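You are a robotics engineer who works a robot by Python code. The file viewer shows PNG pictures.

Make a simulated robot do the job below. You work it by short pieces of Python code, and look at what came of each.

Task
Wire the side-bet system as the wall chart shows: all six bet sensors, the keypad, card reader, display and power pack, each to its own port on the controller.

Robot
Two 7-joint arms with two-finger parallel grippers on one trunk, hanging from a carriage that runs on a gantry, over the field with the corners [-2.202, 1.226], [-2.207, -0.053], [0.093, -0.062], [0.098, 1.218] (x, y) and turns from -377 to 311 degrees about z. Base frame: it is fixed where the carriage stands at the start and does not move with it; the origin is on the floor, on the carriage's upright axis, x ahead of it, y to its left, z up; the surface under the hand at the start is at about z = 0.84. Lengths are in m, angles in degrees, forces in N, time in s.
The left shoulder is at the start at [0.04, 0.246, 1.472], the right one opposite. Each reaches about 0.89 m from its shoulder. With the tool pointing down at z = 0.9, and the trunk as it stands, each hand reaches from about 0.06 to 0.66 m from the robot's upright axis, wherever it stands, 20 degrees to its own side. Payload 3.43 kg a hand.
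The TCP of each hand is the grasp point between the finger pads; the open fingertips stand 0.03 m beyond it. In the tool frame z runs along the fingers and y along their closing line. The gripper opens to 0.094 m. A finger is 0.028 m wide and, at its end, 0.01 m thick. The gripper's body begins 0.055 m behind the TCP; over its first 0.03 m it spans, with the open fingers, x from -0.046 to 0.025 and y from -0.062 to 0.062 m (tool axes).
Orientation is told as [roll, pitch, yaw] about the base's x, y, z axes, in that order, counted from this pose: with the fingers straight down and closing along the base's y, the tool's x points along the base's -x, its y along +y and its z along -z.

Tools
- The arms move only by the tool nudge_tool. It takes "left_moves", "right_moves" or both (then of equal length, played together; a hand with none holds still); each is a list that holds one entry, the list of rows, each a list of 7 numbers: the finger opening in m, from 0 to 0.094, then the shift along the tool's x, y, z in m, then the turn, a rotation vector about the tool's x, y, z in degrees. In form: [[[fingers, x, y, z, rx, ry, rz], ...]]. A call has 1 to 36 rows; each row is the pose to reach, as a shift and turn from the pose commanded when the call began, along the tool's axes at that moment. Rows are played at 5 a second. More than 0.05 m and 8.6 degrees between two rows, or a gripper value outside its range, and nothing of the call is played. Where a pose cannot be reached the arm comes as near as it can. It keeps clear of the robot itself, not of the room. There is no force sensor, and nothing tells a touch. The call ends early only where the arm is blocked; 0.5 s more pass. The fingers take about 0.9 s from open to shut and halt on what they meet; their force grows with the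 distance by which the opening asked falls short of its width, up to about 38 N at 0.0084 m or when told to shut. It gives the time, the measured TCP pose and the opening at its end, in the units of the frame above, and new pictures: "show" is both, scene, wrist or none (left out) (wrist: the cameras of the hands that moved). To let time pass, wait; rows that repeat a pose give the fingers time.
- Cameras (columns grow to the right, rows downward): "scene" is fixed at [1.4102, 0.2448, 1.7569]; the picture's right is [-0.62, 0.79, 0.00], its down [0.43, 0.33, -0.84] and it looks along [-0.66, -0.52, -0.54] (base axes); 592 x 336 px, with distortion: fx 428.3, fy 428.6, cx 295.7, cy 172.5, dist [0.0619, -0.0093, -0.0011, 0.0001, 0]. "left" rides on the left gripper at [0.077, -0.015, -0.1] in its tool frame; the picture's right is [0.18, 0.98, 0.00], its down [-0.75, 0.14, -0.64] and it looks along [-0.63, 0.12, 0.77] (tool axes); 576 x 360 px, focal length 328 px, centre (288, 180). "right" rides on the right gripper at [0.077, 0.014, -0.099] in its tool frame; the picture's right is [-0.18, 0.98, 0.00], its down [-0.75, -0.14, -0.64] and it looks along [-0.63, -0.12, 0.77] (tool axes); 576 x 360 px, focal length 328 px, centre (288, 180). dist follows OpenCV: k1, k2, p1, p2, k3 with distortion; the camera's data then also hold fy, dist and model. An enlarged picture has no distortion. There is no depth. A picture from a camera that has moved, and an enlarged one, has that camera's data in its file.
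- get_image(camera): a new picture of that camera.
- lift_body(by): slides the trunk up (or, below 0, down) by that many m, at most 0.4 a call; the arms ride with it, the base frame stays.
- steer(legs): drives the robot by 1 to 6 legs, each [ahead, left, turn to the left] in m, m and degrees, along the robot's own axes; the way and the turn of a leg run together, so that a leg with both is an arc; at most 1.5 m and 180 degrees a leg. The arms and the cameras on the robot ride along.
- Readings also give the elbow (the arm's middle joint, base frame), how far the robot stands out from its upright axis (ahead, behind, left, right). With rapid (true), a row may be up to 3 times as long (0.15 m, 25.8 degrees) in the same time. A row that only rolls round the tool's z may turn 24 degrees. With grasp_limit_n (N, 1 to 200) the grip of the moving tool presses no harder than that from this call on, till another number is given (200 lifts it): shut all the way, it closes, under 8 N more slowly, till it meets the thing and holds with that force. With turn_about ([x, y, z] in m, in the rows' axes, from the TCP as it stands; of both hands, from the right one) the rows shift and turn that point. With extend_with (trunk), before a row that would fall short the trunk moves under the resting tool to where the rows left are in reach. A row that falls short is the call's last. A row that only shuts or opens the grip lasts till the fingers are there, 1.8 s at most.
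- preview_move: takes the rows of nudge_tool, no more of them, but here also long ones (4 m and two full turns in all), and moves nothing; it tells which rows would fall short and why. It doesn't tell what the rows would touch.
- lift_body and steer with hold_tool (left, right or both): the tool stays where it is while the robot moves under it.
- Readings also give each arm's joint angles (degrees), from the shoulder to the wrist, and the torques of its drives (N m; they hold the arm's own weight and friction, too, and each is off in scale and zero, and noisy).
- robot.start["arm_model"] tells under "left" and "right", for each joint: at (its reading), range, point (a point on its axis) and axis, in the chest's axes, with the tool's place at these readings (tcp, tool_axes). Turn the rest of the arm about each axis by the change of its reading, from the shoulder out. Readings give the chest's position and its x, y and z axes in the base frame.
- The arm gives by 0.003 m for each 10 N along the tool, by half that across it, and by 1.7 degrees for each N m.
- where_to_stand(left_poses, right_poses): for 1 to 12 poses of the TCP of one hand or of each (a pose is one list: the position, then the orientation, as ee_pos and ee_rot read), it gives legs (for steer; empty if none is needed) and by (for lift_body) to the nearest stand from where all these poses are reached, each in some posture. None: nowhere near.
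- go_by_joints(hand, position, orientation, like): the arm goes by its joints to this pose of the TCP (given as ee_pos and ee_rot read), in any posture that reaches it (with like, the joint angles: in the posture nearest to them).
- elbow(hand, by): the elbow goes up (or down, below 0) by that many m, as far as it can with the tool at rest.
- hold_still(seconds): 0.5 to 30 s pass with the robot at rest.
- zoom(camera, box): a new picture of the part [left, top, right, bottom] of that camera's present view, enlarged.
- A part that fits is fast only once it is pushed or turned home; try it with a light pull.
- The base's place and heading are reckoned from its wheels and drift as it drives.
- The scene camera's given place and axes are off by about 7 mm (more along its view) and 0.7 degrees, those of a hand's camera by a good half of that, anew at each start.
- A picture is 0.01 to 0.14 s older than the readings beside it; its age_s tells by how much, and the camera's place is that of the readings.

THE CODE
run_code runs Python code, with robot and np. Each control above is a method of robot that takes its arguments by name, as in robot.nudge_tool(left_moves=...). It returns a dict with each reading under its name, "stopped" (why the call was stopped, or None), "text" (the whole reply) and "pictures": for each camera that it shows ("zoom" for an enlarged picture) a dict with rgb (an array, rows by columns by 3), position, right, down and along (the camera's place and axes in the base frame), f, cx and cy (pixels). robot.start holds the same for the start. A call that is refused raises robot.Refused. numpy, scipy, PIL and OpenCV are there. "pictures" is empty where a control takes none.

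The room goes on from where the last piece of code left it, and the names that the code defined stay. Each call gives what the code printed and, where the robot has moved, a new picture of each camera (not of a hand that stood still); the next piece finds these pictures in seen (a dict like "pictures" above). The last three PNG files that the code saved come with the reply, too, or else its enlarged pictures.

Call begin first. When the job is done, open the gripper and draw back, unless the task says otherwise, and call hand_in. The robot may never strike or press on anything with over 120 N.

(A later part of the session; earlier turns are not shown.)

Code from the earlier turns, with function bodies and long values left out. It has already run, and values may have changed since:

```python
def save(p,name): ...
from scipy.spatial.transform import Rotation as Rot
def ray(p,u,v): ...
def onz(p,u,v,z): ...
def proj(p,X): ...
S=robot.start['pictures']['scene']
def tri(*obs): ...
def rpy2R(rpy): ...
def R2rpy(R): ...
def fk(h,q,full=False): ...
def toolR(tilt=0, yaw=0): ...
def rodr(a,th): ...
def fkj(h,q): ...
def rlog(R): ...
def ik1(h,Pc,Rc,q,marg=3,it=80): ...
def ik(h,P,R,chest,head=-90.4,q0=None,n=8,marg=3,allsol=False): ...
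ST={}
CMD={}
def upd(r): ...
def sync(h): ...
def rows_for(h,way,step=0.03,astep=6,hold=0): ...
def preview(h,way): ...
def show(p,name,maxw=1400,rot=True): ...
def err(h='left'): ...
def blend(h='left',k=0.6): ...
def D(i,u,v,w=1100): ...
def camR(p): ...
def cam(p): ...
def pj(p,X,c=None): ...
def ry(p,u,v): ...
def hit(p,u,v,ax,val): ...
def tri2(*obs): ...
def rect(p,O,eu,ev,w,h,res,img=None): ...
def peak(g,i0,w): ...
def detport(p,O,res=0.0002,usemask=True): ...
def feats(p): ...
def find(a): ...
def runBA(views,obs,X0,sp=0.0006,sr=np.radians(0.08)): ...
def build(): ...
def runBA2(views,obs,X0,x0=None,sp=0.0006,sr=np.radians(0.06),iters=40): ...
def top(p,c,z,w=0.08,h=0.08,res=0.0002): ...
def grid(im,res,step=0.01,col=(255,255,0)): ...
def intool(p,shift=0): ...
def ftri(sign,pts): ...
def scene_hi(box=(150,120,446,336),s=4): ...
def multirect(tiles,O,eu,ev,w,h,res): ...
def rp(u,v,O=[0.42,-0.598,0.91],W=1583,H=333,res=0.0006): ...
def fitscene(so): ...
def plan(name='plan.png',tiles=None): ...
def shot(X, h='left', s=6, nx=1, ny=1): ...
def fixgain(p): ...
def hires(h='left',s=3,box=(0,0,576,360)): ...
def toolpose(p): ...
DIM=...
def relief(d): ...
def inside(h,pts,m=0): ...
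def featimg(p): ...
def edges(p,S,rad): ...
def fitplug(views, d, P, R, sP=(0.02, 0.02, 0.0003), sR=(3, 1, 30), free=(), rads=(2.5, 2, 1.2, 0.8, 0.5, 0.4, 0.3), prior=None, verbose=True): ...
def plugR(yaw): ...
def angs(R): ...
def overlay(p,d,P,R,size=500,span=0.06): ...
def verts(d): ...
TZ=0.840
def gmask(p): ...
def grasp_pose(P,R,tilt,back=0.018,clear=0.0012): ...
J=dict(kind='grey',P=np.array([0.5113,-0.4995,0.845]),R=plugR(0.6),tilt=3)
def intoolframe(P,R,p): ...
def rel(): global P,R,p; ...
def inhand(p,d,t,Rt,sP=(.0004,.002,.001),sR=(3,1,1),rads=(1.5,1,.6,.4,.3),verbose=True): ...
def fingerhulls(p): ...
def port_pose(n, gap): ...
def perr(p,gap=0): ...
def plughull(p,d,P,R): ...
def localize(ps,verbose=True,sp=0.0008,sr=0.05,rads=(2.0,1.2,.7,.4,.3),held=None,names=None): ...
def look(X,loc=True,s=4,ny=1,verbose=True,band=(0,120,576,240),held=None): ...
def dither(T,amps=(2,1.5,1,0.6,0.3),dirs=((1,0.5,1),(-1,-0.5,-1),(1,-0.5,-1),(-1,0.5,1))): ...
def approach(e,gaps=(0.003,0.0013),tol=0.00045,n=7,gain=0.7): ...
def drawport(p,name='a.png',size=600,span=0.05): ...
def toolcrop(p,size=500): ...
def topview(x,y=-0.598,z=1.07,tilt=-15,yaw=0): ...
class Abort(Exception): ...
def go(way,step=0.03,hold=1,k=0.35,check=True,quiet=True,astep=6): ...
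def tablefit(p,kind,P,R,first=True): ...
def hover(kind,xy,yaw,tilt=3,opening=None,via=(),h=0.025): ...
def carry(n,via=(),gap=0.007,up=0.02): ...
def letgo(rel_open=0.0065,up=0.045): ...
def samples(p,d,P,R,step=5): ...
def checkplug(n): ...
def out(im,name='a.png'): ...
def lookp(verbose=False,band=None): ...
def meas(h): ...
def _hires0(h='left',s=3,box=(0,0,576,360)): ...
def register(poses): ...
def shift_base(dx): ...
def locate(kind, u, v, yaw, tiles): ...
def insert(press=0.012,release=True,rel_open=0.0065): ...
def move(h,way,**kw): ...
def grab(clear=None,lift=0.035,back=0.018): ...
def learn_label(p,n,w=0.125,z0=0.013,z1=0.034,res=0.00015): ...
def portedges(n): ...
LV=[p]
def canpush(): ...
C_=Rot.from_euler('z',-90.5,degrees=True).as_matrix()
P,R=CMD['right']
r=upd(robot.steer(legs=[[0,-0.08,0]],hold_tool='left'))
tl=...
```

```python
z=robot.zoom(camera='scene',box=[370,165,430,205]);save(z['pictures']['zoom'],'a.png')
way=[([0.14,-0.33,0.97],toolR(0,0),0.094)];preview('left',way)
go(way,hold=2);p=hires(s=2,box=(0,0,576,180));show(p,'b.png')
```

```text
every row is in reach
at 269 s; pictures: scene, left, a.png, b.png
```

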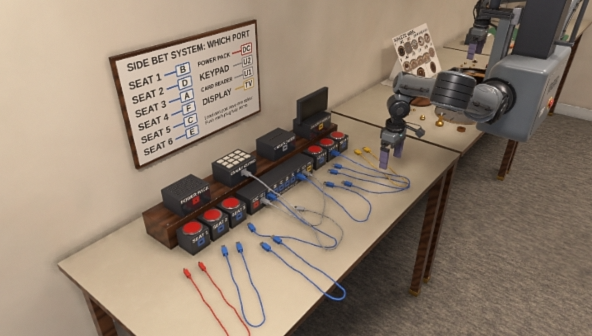

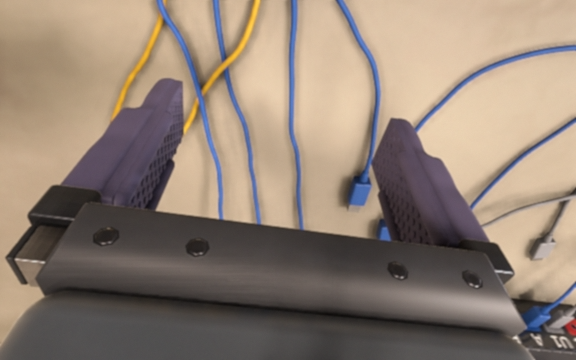

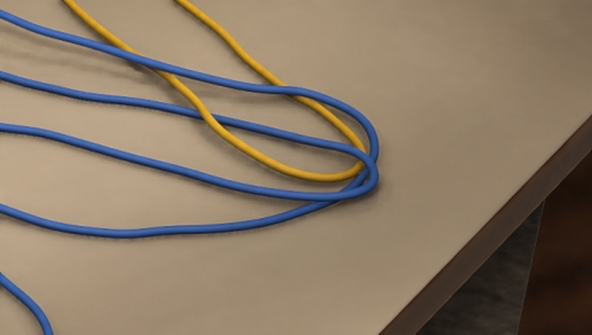

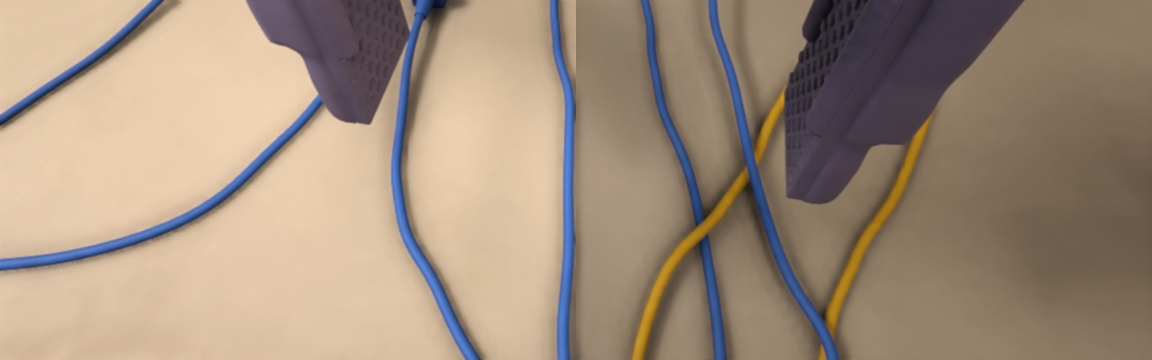

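```python
go([([0.2,-0.44,0.99],toolR(10,0),0.094)])
shift_base(0.115)
p=register([([0.27,-0.47,0.99],toolR(16))])
xy,yaw=locate('blue',1072,392,-2,tl)
out(hover('blue',xy,yaw,tilt=3))
if J['q']>0.65:
    out(grab(lift=0.065))
    J['port']='C';T,Rt=port_pose('C',0.02)
    go([([0.31,-0.47,0.94],Rt,None,0.015)]);print(ST['left_joint torques']);tl=plan('c.png')
```

```text
None [-0.1319, -0.0512, -90.6] [-0.1318, -0.0523, 1.1815]
loc [('A', 13), ('B', 89), ('DC', 56), ('E', 32), ('F', 27), ('S4', 43), ('S5', 25), ('S6', 11), ('TV', 96), ('U1', 25), ('U2', 51)] inl 0.82 [ 0.79  0.33 -0.52] [-0.21  0.01  0.05] sd [0.08 0.4  0.47]
yaw [0.05] shift [ 0.8  0.3 -0.5]
located [ 0.2315 -0.4579  0.847 ] -> [ 0.234  -0.4569  0.847 ] 7.1 0.26
plug [ 0.2327 -0.4573  0.8473] [-0.7 -0.8  3.8] q 0.83 in tool [-17.2  -2.5  51.5]
plug [ 0.233  -0.4548  0.8475] [-0.4  0.1  4.2] q 0.99 in tool [-17.1   0.2  25.4]
opening 0.0151
in hand [-17.4    0.02  25.48] was [-17.1    0.    25.43] pitch change -0.5 dtilt -0.12
[10.61, 10.64, 8.89, -2.65, 0.36, -0.26, 0.21]
at 282 s; pictures: scene, right, left, a.png, c.png
```

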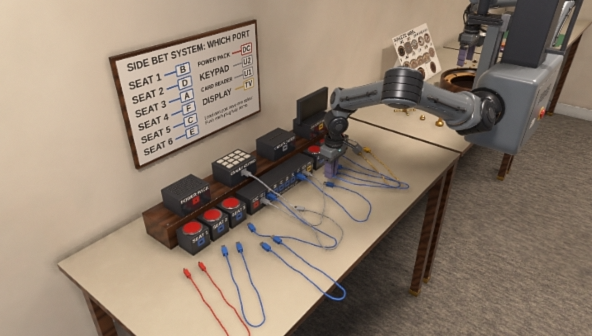

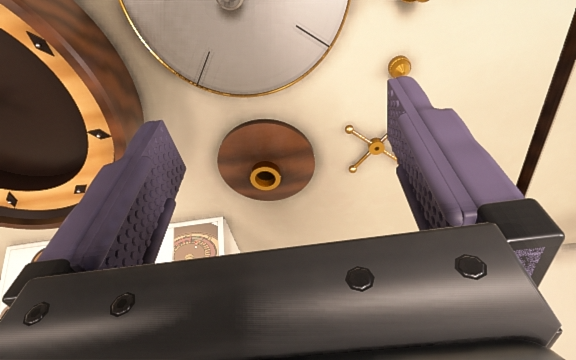

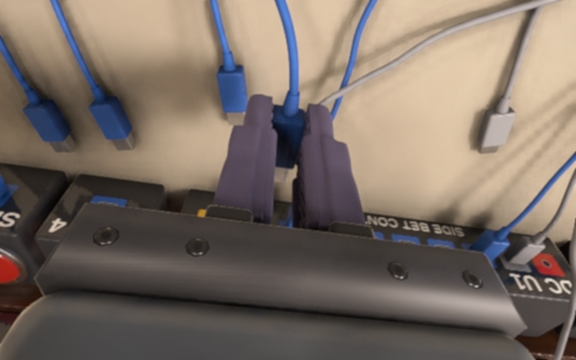

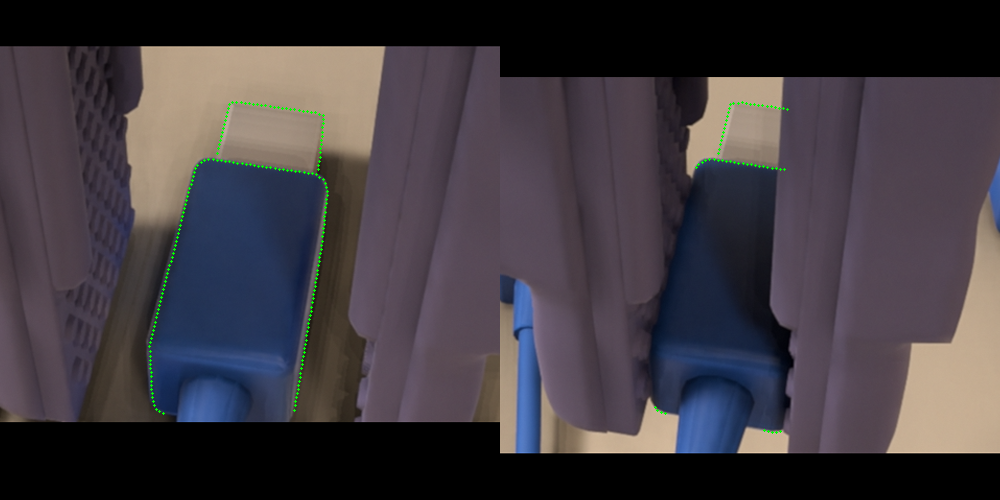

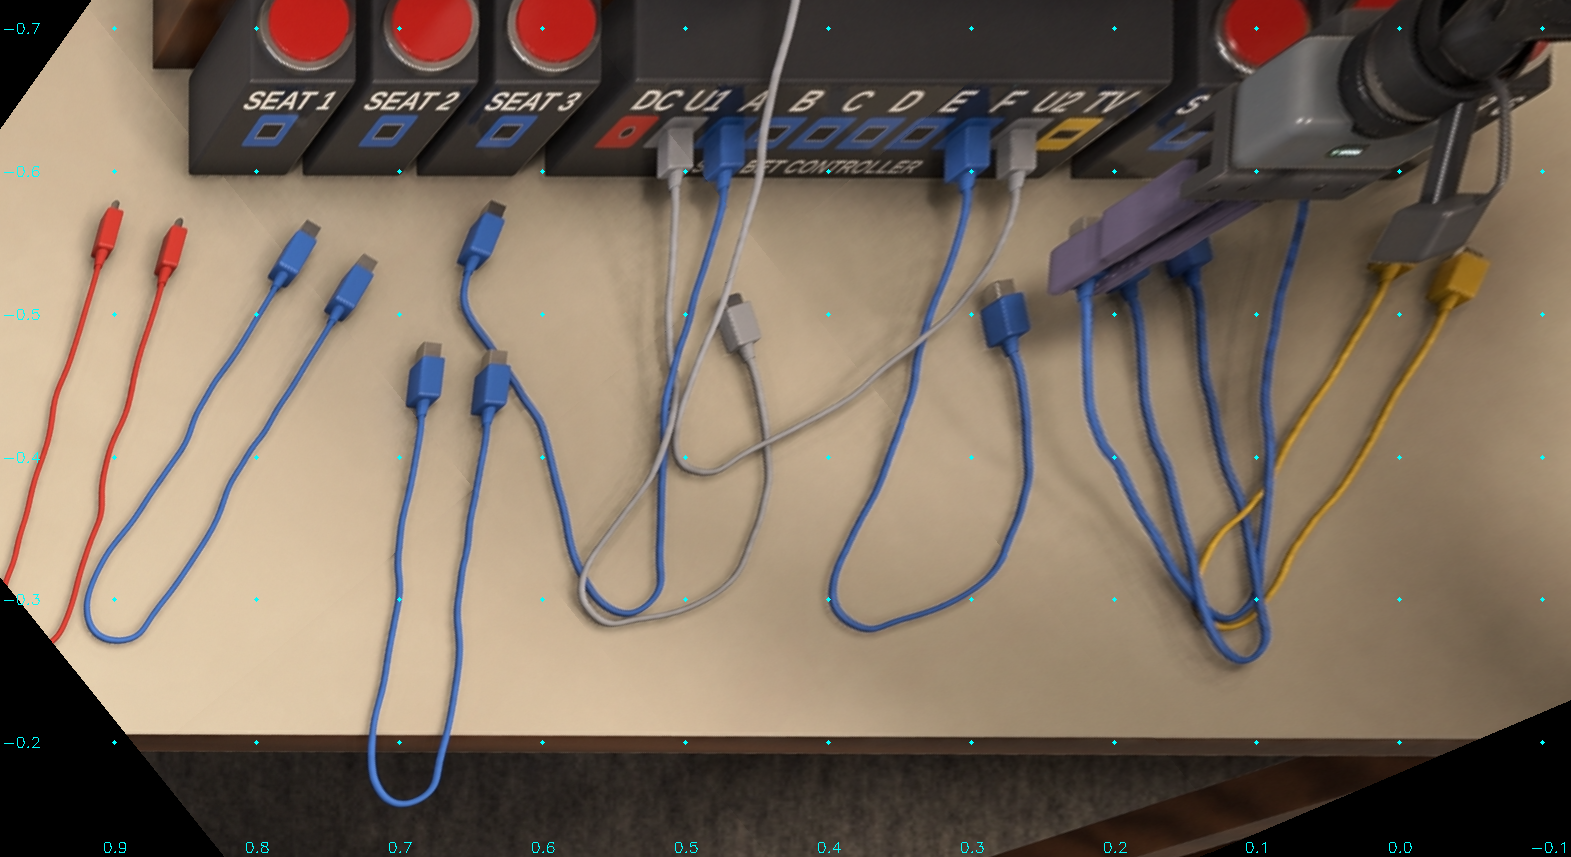

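```python
go([([0.40,-0.50,0.94],Rt,None,0.015)]);print(ST['left_joint torques'])
out(carry('C',up=0.025),'b.png');print(canpush());tl=plan('c.png')
```

```text
[12.65, 11.61, 8.36, -3.3, 0.24, -0.38, 0.15]
tip (x,gap,z) [-0.48  7.11 -0.41] act-cmd [-0.4 -0.1 -0.3] rot [-0.1  0.  -0.1] n 318 tq [-3.79, 0.27, -0.32]
True
at 287 s; pictures: scene, left, b.png, c.png
```

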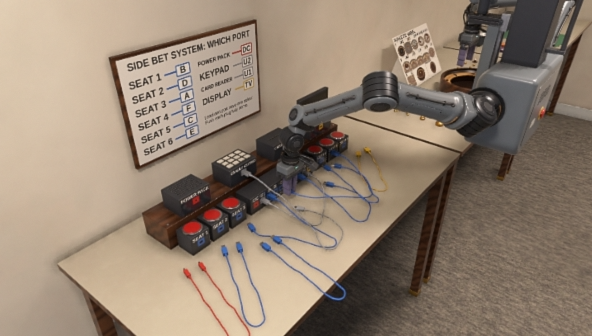

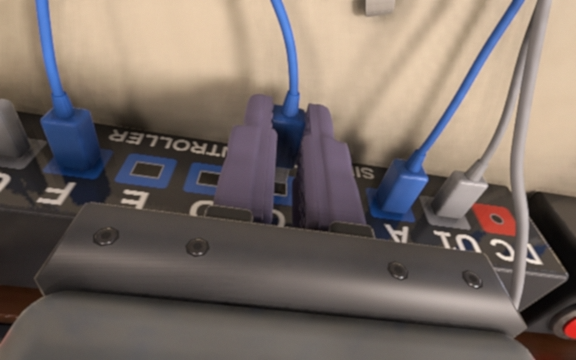

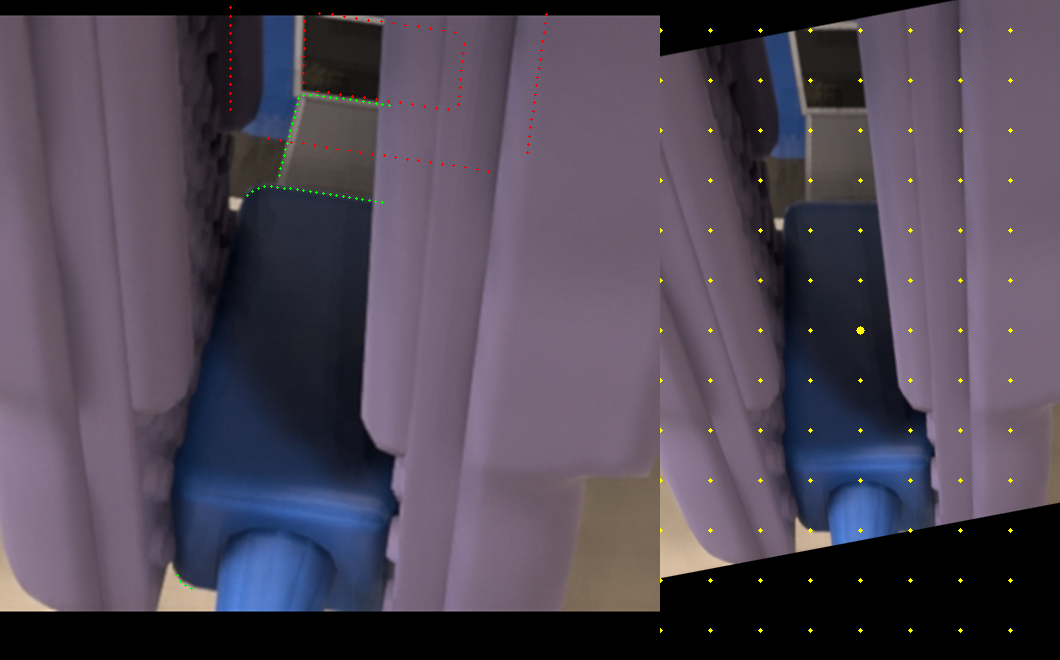

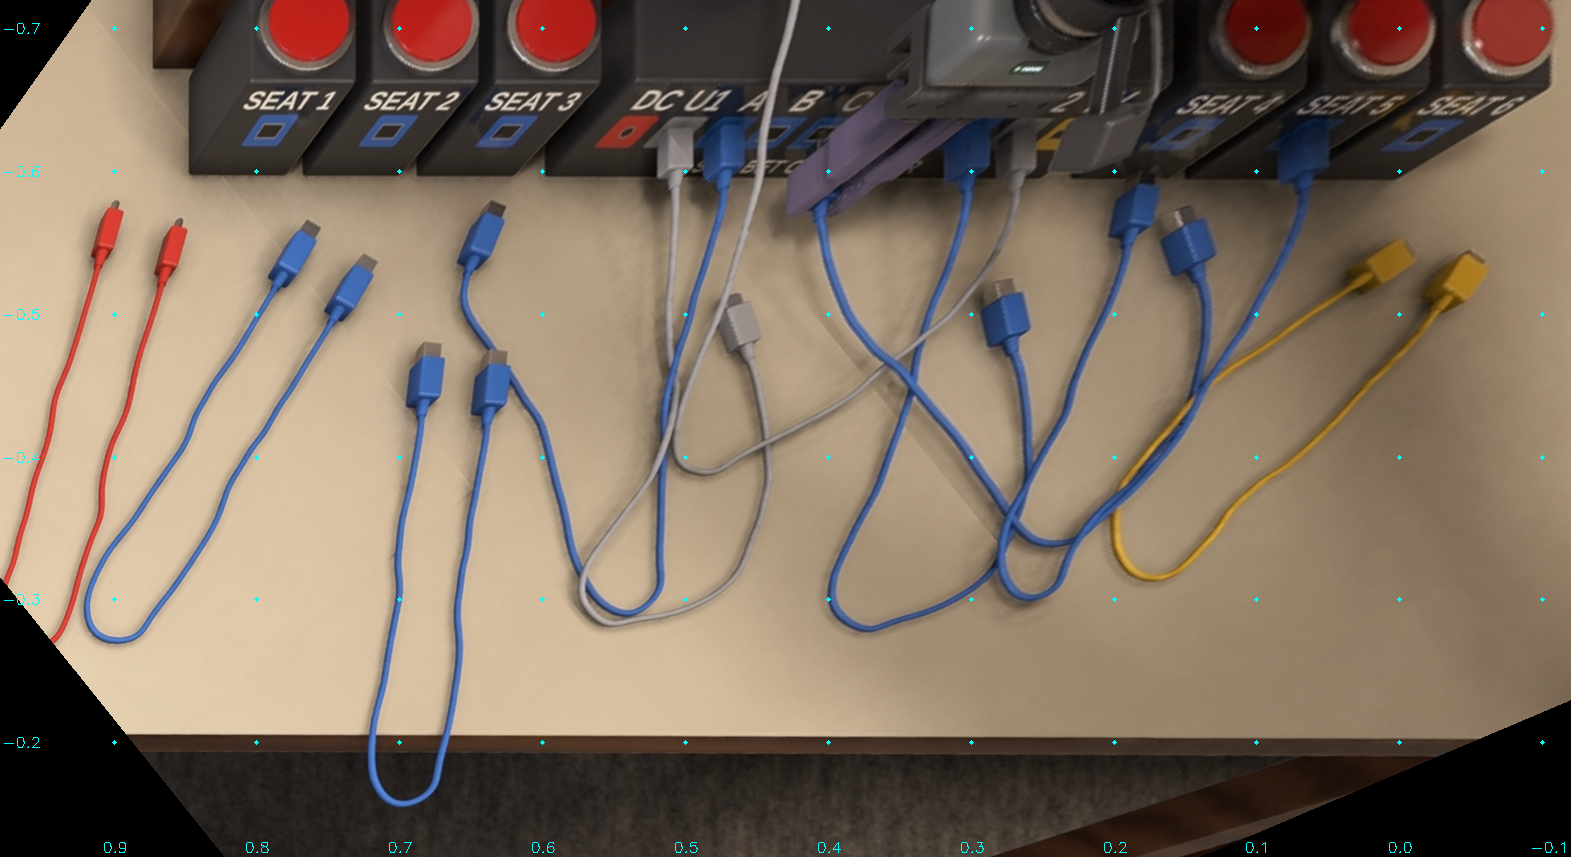

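```python
im=insert();out(np.hstack([im,checkplug('C')]))
go([([0.35,-0.53,0.98],toolR(8),0.094),([0.18,-0.49,0.98],toolR(10))],hold=2);p=hires(s=3,box=(0,0,576,240));localize(p);show(p,'b.png');tl=plan('c.png')
```

```text
tip (x,gap,z) [-0.65  3.43  0.3 ] act-cmd [-1.   0.4 -0.1] rot [-0.1  0.  -0.1] n 294 tq [-4.12, 0.31, -0.39]
tip (x,gap,z) [-0.53  0.66 -0.08] act-cmd [-1.2 -0.6 -0.4] rot [-0.1  0.  -0. ] n 290 tq [-4.54, 0.39, -0.29]
tip (x,gap,z) [ 0.18 -2.26  0.4 ] act-cmd [-0.6  1.2  0.1] rot [-0.   0.1 -0.1] n 304 tq [-5.28, 0.79, -0.82]
tip (x,gap,z) [ 0.15 -5.46  0.4 ] act-cmd [-0.6  2.5  0.1] rot [-0.1  0.1 -0.1] n 301 tq [-5.19, 1.0, -1.0]
tip (x,gap,z) [  0.23 -11.92   0.44] act-cmd [-0.6  5.3  0.4] rot [0.4 0.1 0. ] n 281 tq [-6.4, 2.51, -1.47]
tip (x,gap,z) [  0.25 -12.01   0.28] act-cmd [-0.5 11.9  0.6] rot [1.1 0.3 0. ] n 302 tq [-9.23, 5.24, -3.27]
C body front minus port mm [ 0.29 -0.05 -0.03] angles [ 0.   0.6 -0.3] inl 0.79 nloc 471
loc [('B', 41), ('C', 10), ('D', 77), ('E', 64), ('S4', 83), ('S5', 21), ('S6', 64), ('TV', 46)] inl 0.70 [-0.41 -0.89  0.25] [-0.01 -0.03 -0.06] sd [0.11 0.16 0.17]
at 303 s; pictures: scene, left, a.png, b.png, c.png
```

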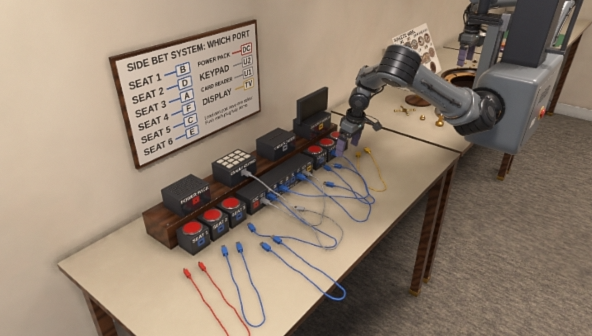

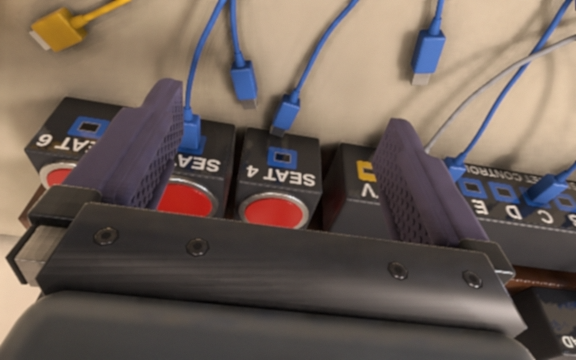

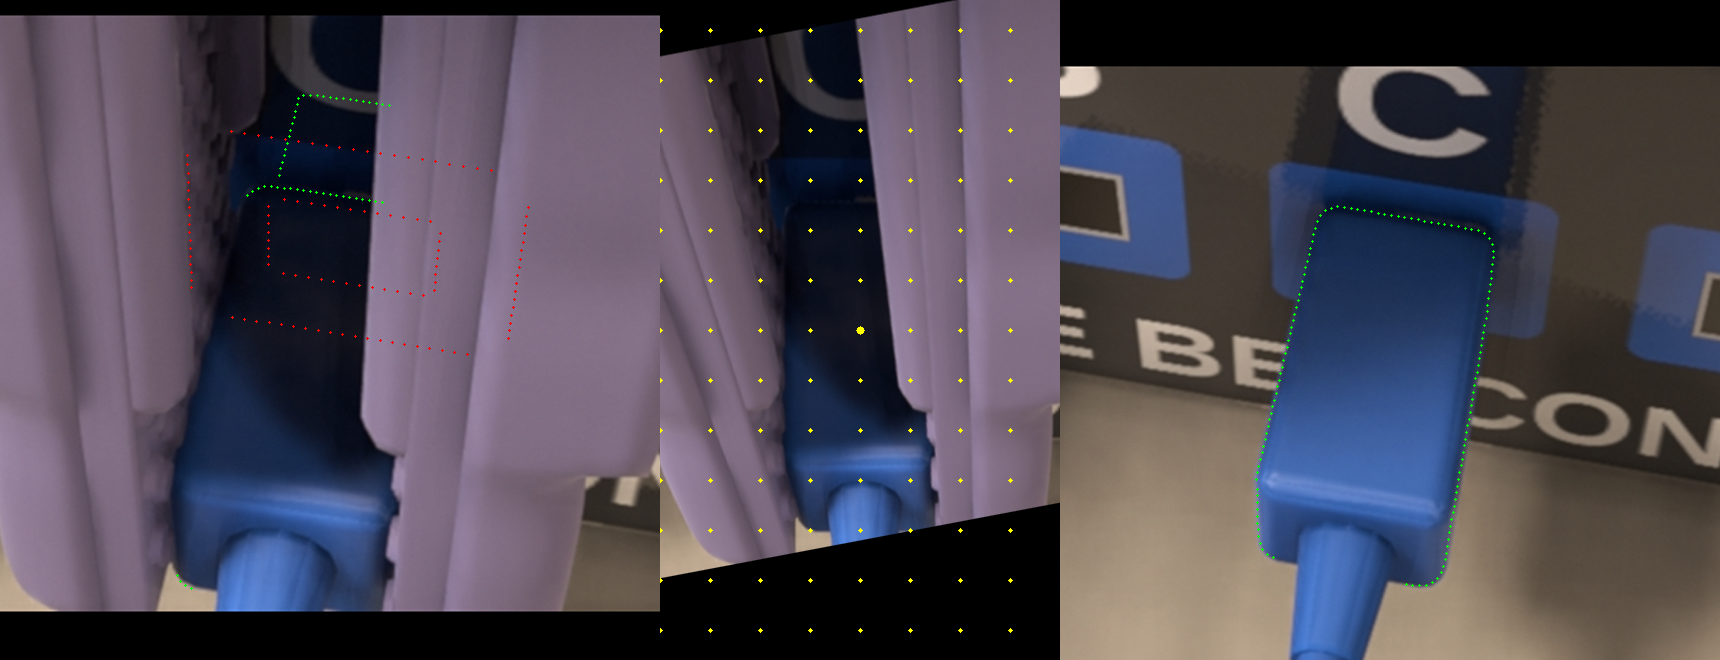

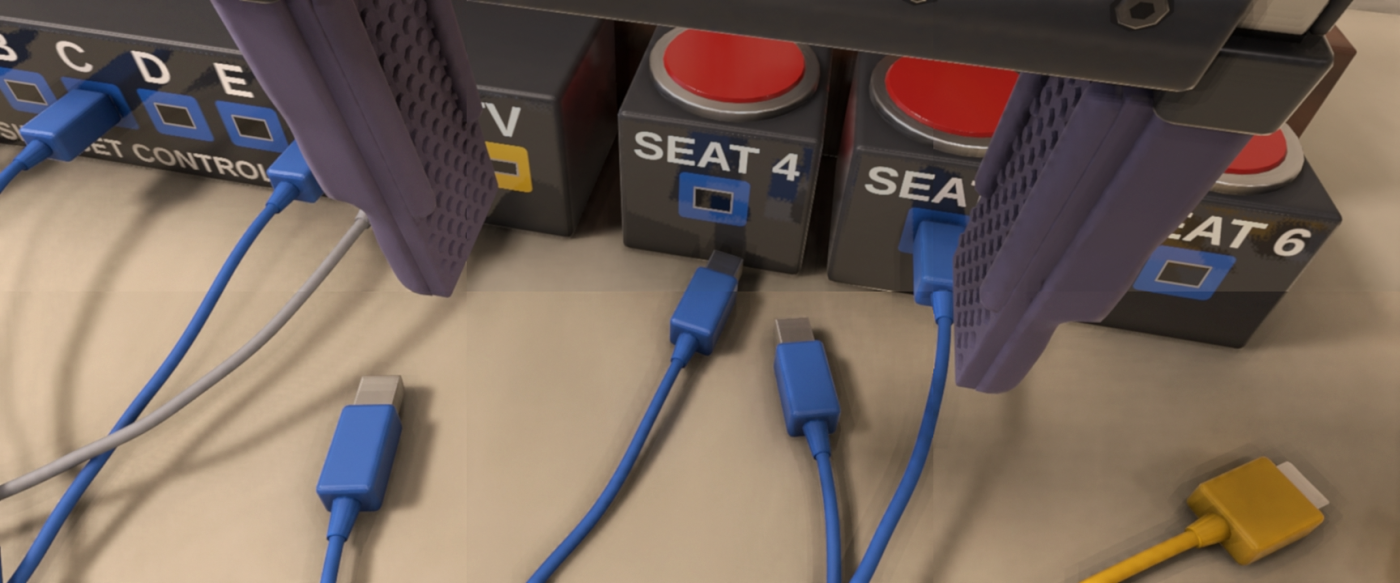

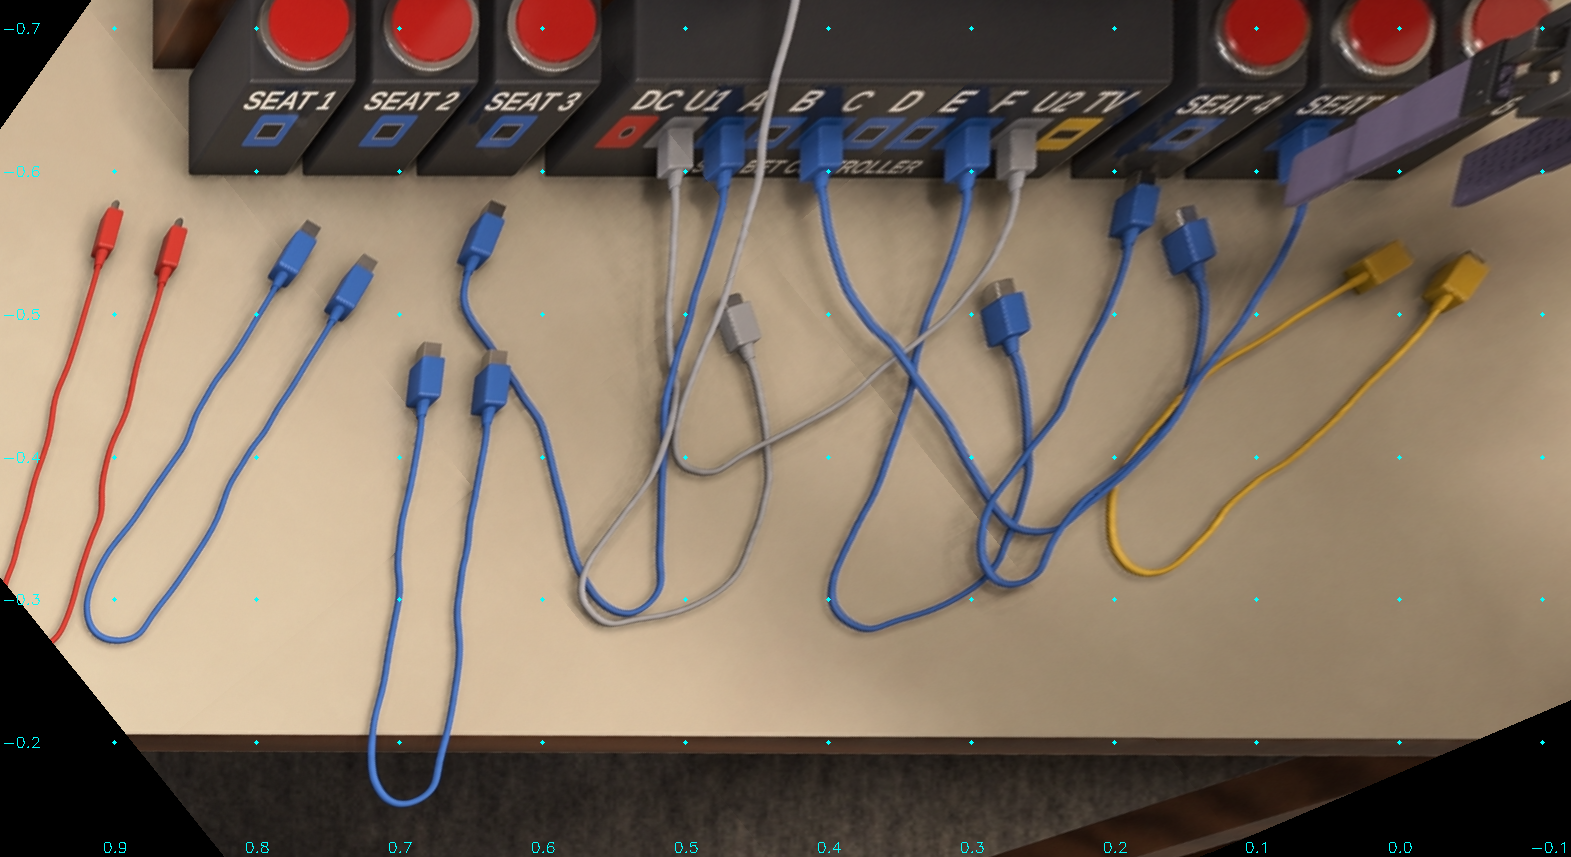

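```python
def seed(p,kind,f,r,w=1400):
    # f, r: front and rear middle of the body's top face in a shown picture
    d=DIM[kind];a=hit(*D(p,*f,w),2,TZ+d['H']);b=hit(*D(p,*r,w),2,TZ+d['H']);v=a-b;yaw=np.degrees(np.arctan2(v[0],-v[1]))
    P=a.copy();P[2]=TZ+d['H']/2
    _,P,R,q=fitplug([p],d,P,plugR(yaw),sP=(.01,.01,.0005),sR=(1,1,15),rads=(3,2,1.2,.8,.5,.4));return P[:2],angs(R)[2]
A1=seed(p,'blue',(718,268),(690,320));A2=seed(p,'blue',(798,341),(812,398));A3=seed(p,'blue',(372,406),(343,486))
Rr=plugR(A1[1]);print('other nose in frame of plug 1',Rr.T[:2,:2]@(A2[0]+plugR(A2[1])[:2,1]*0.012-A1[0]),Rr.T[:2,:2]@(A2[0]-A1[0]))
print('button top',tri2(D(LV[1],579,109,1400),D(LV[2],474,388,1400),D(LV[3],634,394,1400)))
```

```text
fit P [ 0.1853 -0.5832  0.8471] ang(pitch,roll,yaw) [ -0.5  -0.7 -10.9] inl 0.83 n 115 sd [0.13 0.37 0.43] [0.43 0.51 0.22] {}
fit P [ 0.1539 -0.5584  0.847 ] ang(pitch,roll,yaw) [-1.9  0.5 16.4] inl 0.87 n 130 sd [0.12 0.31 0.41] [0.5  0.48 0.23] {}
fit P [ 0.2812 -0.5081  0.8466] ang(pitch,roll,yaw) [-0.9 -0.2 13.3] inl 0.82 n 155 sd [0.16 0.25 0.37] [0.55 0.47 0.24] {}
other nose in frame of plug 1 [ 0.02996645 -0.00766414] [ 0.03546431 -0.01833061]
button top (array([ 0.19119137, -0.63160449,  0.91261349]), [0.23, 0.28, 0.24])
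at 303 s; pictures: none, as the robot has not moved
```

```python
def grab(clear=None,lift=0.035,back=0.018,pull=0.0):
    kind=J['kind'];d=DIM[kind];P,R=J['P'],J['R'];clear=clear or (0.0015 if d['H']<0.011 else 0.002)
    G,Rg=grasp_pose(P,R,J['tilt'],back,clear)
    go([(G+[0,0,0.016],Rg,None,0.004)],hold=1,k=0.2)
    for k in range(3):   # centre before going down
        p=look(P-R[:,1]*0.008,loc=False,verbose=False);P,R,q=tablefit(p,kind,P,R,False)
        G,Rg=grasp_pose(P,R,J['tilt'],back,clear);e=G-toolpose(p)[0];e[2]=0
        if np.linalg.norm(e)<0.0013 or q<0.5:break
        move('left',[(CMD['left'][0]+0.6*e,Rg,None,0.001)],hold=1,quiet=True)
    go([(np.r_[CMD['left'][0][:2]+0.4*e[:2],G[2]],Rg,None,0.003)],hold=2,k=0.1)
    for k in range(5):
        p=look(P-R[:,1]*0.008,loc=False,verbose=False);P,R,q=tablefit(p,kind,P,R,False);J['im']=overlay(p,d,P,R)
        G,Rg=grasp_pose(P,R,J['tilt'],back,clear);G[2]+=P[2]-TZ-d['H']/2;e=G-toolpose(p)[0]
        if q<0.5: raise Abort('poor fit')
        if np.linalg.norm(e[:2])<0.0018 and abs(e[2])<0.0012:break
        if np.linalg.norm(e)>0.006 or k==4: raise Abort('not at the grasp pose')
        move('left',[(CMD['left'][0]+0.6*e,None,None,0.001)],hold=1,quiet=True)
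    t,Rt=intoolframe(P,R,p);J['pre']=p;im0=J['im']
    Rw=toolpose(p)[1];a=Rw[:,0];yawt=np.degrees(np.arctan2(-a[0],a[1]));J['dtilt']=np.degrees(np.arcsin(-a[2]))-J['tilt']
    Rt=Rw.T@plugR(yawt);t[1]=0
    r=move('left',[(None,None,0.0)],hold=1,quiet=True);print('opening',r['left_opening'])
    if abs(r['left_opening']-(d['W']-0.001))>0.002: raise Abort('grip width')
    P0=CMD['left'][0]-R[:,1]*pull
    go(([(P0+[0,0,0.004],None,None,0.005)] if pull else [])+[(P0+[0,0,lift],None,None,0.01)],hold=2)
    Pm,Rm=meas('left');p=look(Pm+Rm@(t+[0.009,0,0]),loc=False,verbose=False)
    t2,Rt2,P,R=inhand(p,d,t,Rt,sP=(.0004,.002,.0002),sR=(1,.3,.3),verbose=False)
    print('in hand',(t2*1000).round(2),'was',(t*1000).round(2),'pitch change',round(np.degrees(rlog(Rt.T@Rt2))[0],1),'dtilt',round(J['dtilt'],2))
    J.update(t=t2+dict(grey=[-0.0005,0,0.0006],blue=[-0.0002,0,0.00025]).get(kind,0),Rt=Rt,pl=p);return np.hstack([im0,overlay(p,d,P,R)])
out(hover('blue',A1[0],A1[1],tilt=8,opening=0.024,h=0.03))
if J['q']>0.6:
    out(grab(lift=0.065,pull=0.012))
    out(carry('E',via=[[0.22,-0.52,0.94],[0.34,-0.52,0.94]],up=0.028),'b.png');print(canpush());tl=plan('c.png')
```

```text
plug [ 0.1855 -0.581   0.8476] [ -0.6  -1.1 -11.1] q 0.88 in tool [-12.3  -0.   58.3]
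plug [ 0.1858 -0.5814  0.8475] [  0.3  -0.9 -11.1] q 0.85 in tool [-15.9  -0.6  45.6]
plug [ 0.1855 -0.5817  0.847 ] [  0.9  -0.2 -10.9] q 0.85 in tool [-19.4  -0.8  28.7]
opening 0.0146
in hand [-19.58   0.09  28.78] was [-19.37   0.    28.72] pitch change 0.4 dtilt -0.04
tip (x,gap,z) [0.36 5.75 0.01] act-cmd [ 0.6 -1.3 -0.1] rot [-0.1  0.1 -0.3] n 362 tq [-2.58, 0.36, -0.41]
True
at 315 s; pictures: scene, left, a.png, b.png, c.png
```

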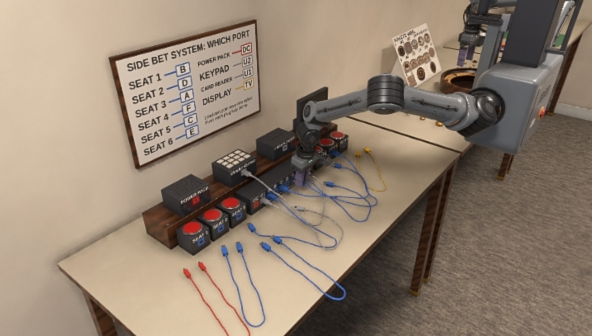

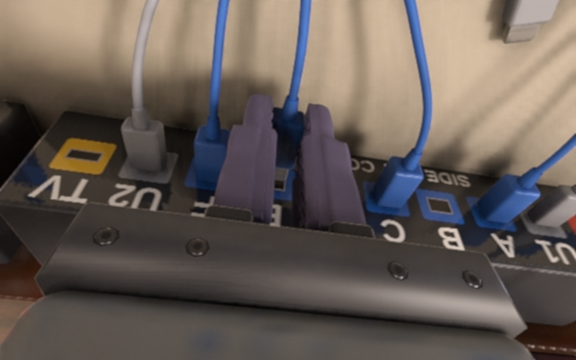

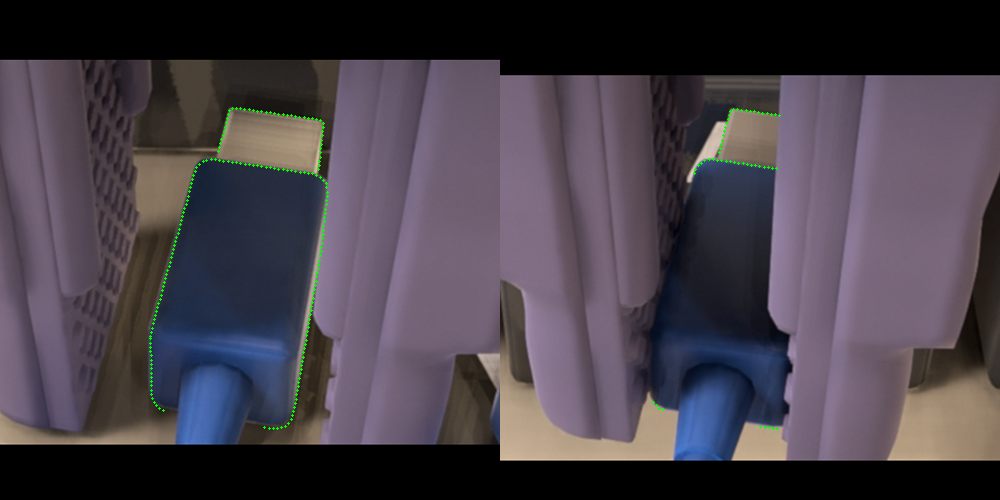

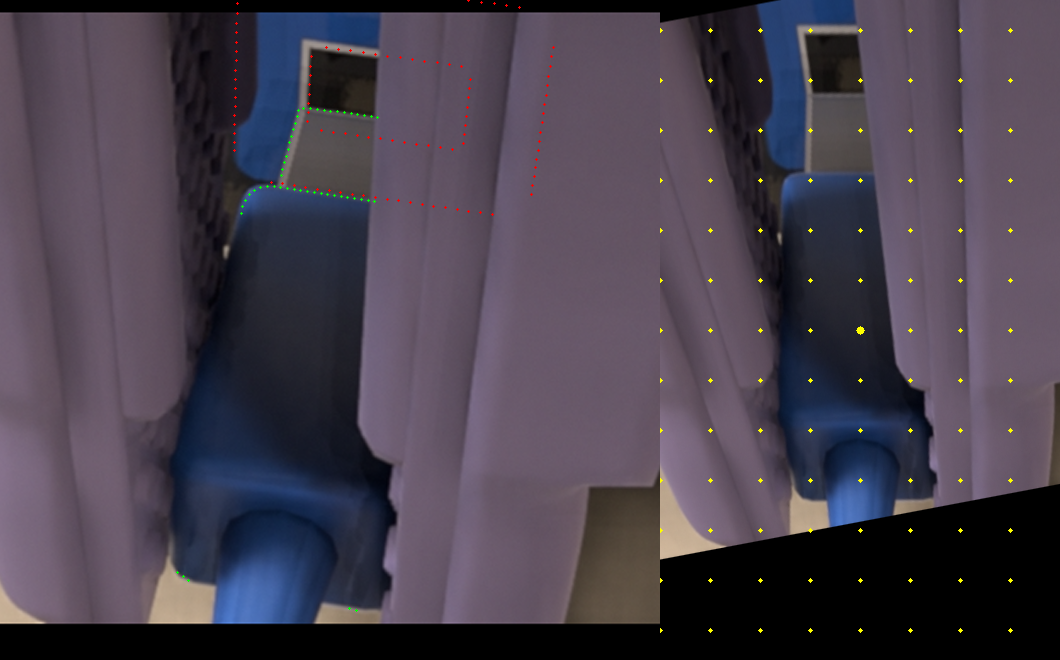

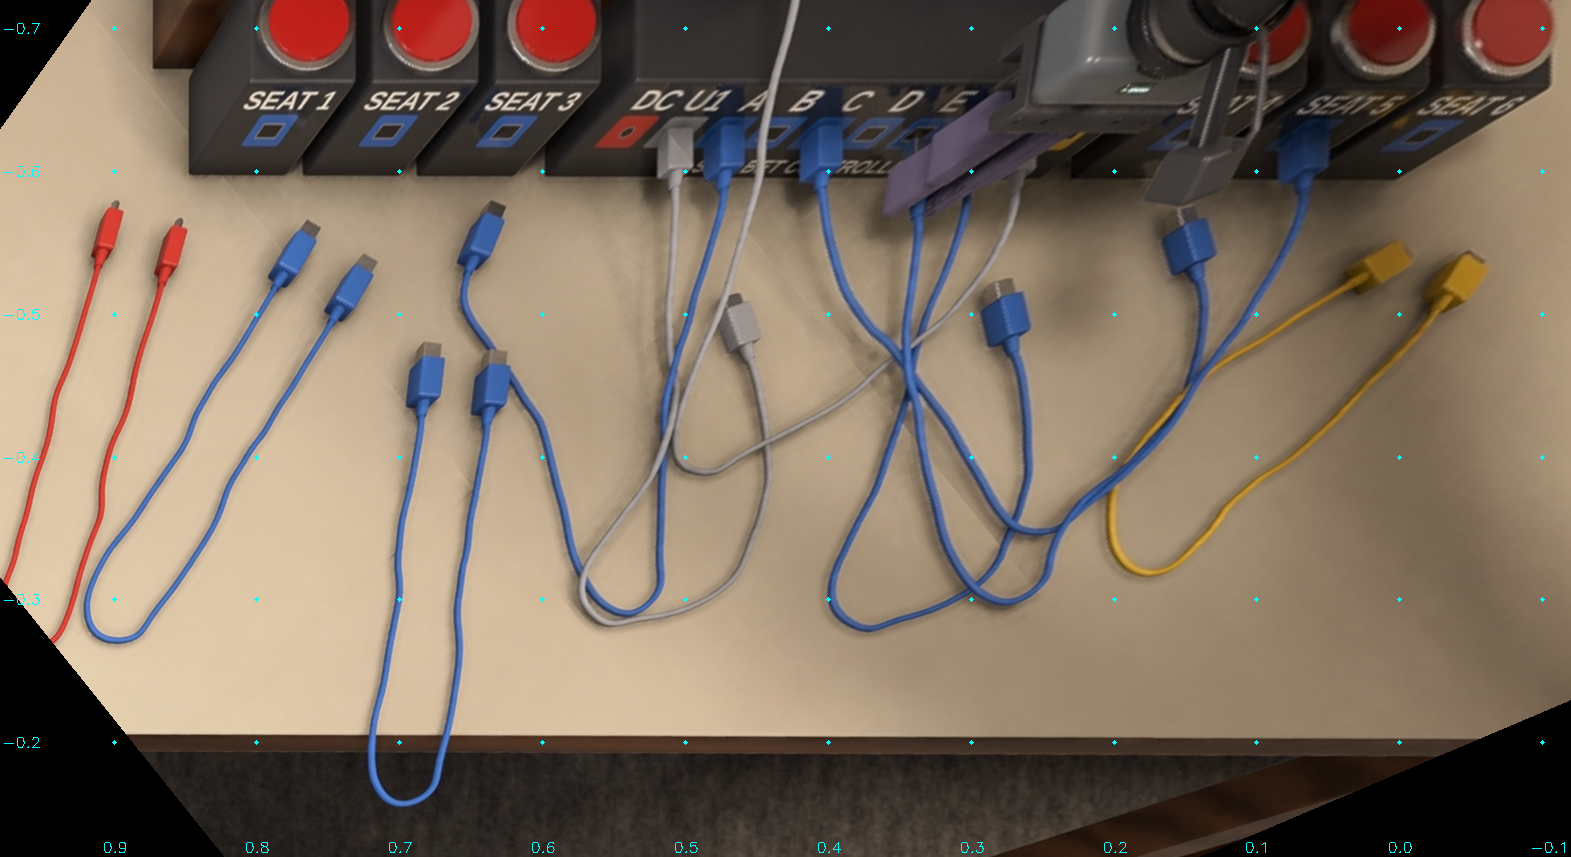

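```python
im=insert();out(np.hstack([im,checkplug('E')]))
out(hover('blue',A3[0],A3[1],tilt=3,via=[([0.33,-0.52,0.96],None)],h=0.03,opening=0.026),'b.png')
if J['q']>0.6:
    out(grab(lift=0.04),'b.png')
    out(carry('S4',up=0.004),'c.png');print(canpush())
```

```text
tip (x,gap,z) [ 0.23  3.58 -0.17] act-cmd [ 1.  -0.7 -0.4] rot [-0.1  0.1 -0.3] n 360 tq [-2.7, 0.48, -0.4]
tip (x,gap,z) [0.39 1.5  0.56] act-cmd [ 1.5 -1.   0.2] rot [-0.1  0.2 -0.3] n 345 tq [-3.43, 0.38, -0.24]
tip (x,gap,z) [-0.45 -2.06 -0.06] act-cmd [ 0.6  0.4 -0.1] rot [ 0.1 -0.  -0.1] n 349 tq [-2.65, 0.91, -0.16]
tip (x,gap,z) [-0.19 -6.14 -0.04] act-cmd [ 0.9  0.8 -0. ] rot [ 0.2 -0.1 -0.1] n 312 tq [-3.67, 1.44, -0.5]
tip (x,gap,z) [ -0.16 -12.45  -0.12] act-cmd [0.9 3.8 0.2] rot [ 0.6 -0.  -0. ] n 286 tq [-5.11, 2.81, -1.37]
tip (x,gap,z) [ -0.09 -12.54  -0.17] act-cmd [ 1.1 10.4  0.4] rot [ 1.1  0.1 -0. ] n 286 tq [-8.09, 5.38, -3.09]
E body front minus port mm [-0.12 -0.58  0.06] angles [ 0.  -0.1 -0.9] inl 0.73 nloc 387
plug [ 0.2817 -0.507   0.8456] [-0.8  1.5 13.6] q 0.83 in tool [-14.   -0.6  54.8]
plug [ 0.2829 -0.5084  0.8463] [-0.7  1.5 13.7] q 0.92 in tool [-17.9  -0.6  44.2]
plug [ 0.2824 -0.5075  0.8461] [-0.3  1.4 13.6] q 0.79 in tool [-18.5  -0.7  29.2]
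plug [ 0.2811 -0.507   0.8469] [-0.5 -0.4 13.7] q 0.85 in tool [-16.4  -0.7  25.4]
plug [ 0.2819 -0.5071  0.8476] [-0.5 -0.8 13.3] q 0.83 in tool [-18.5  -0.4  26.5]
opening 0.015
in hand [-18.42   0.16  26.53] was [-18.48   0.    26.49] pitch change -0.5 dtilt -0.04
tip (x,gap,z) [-2.13  6.56 -0.18] act-cmd [-1.7 -0.6 -0.1] rot [-0.1  0.   0. ] n 194 tq [-1.76, 0.41, -0.33]
True
at 340 s; pictures: scene, left, a.png, b.png, c.png
```

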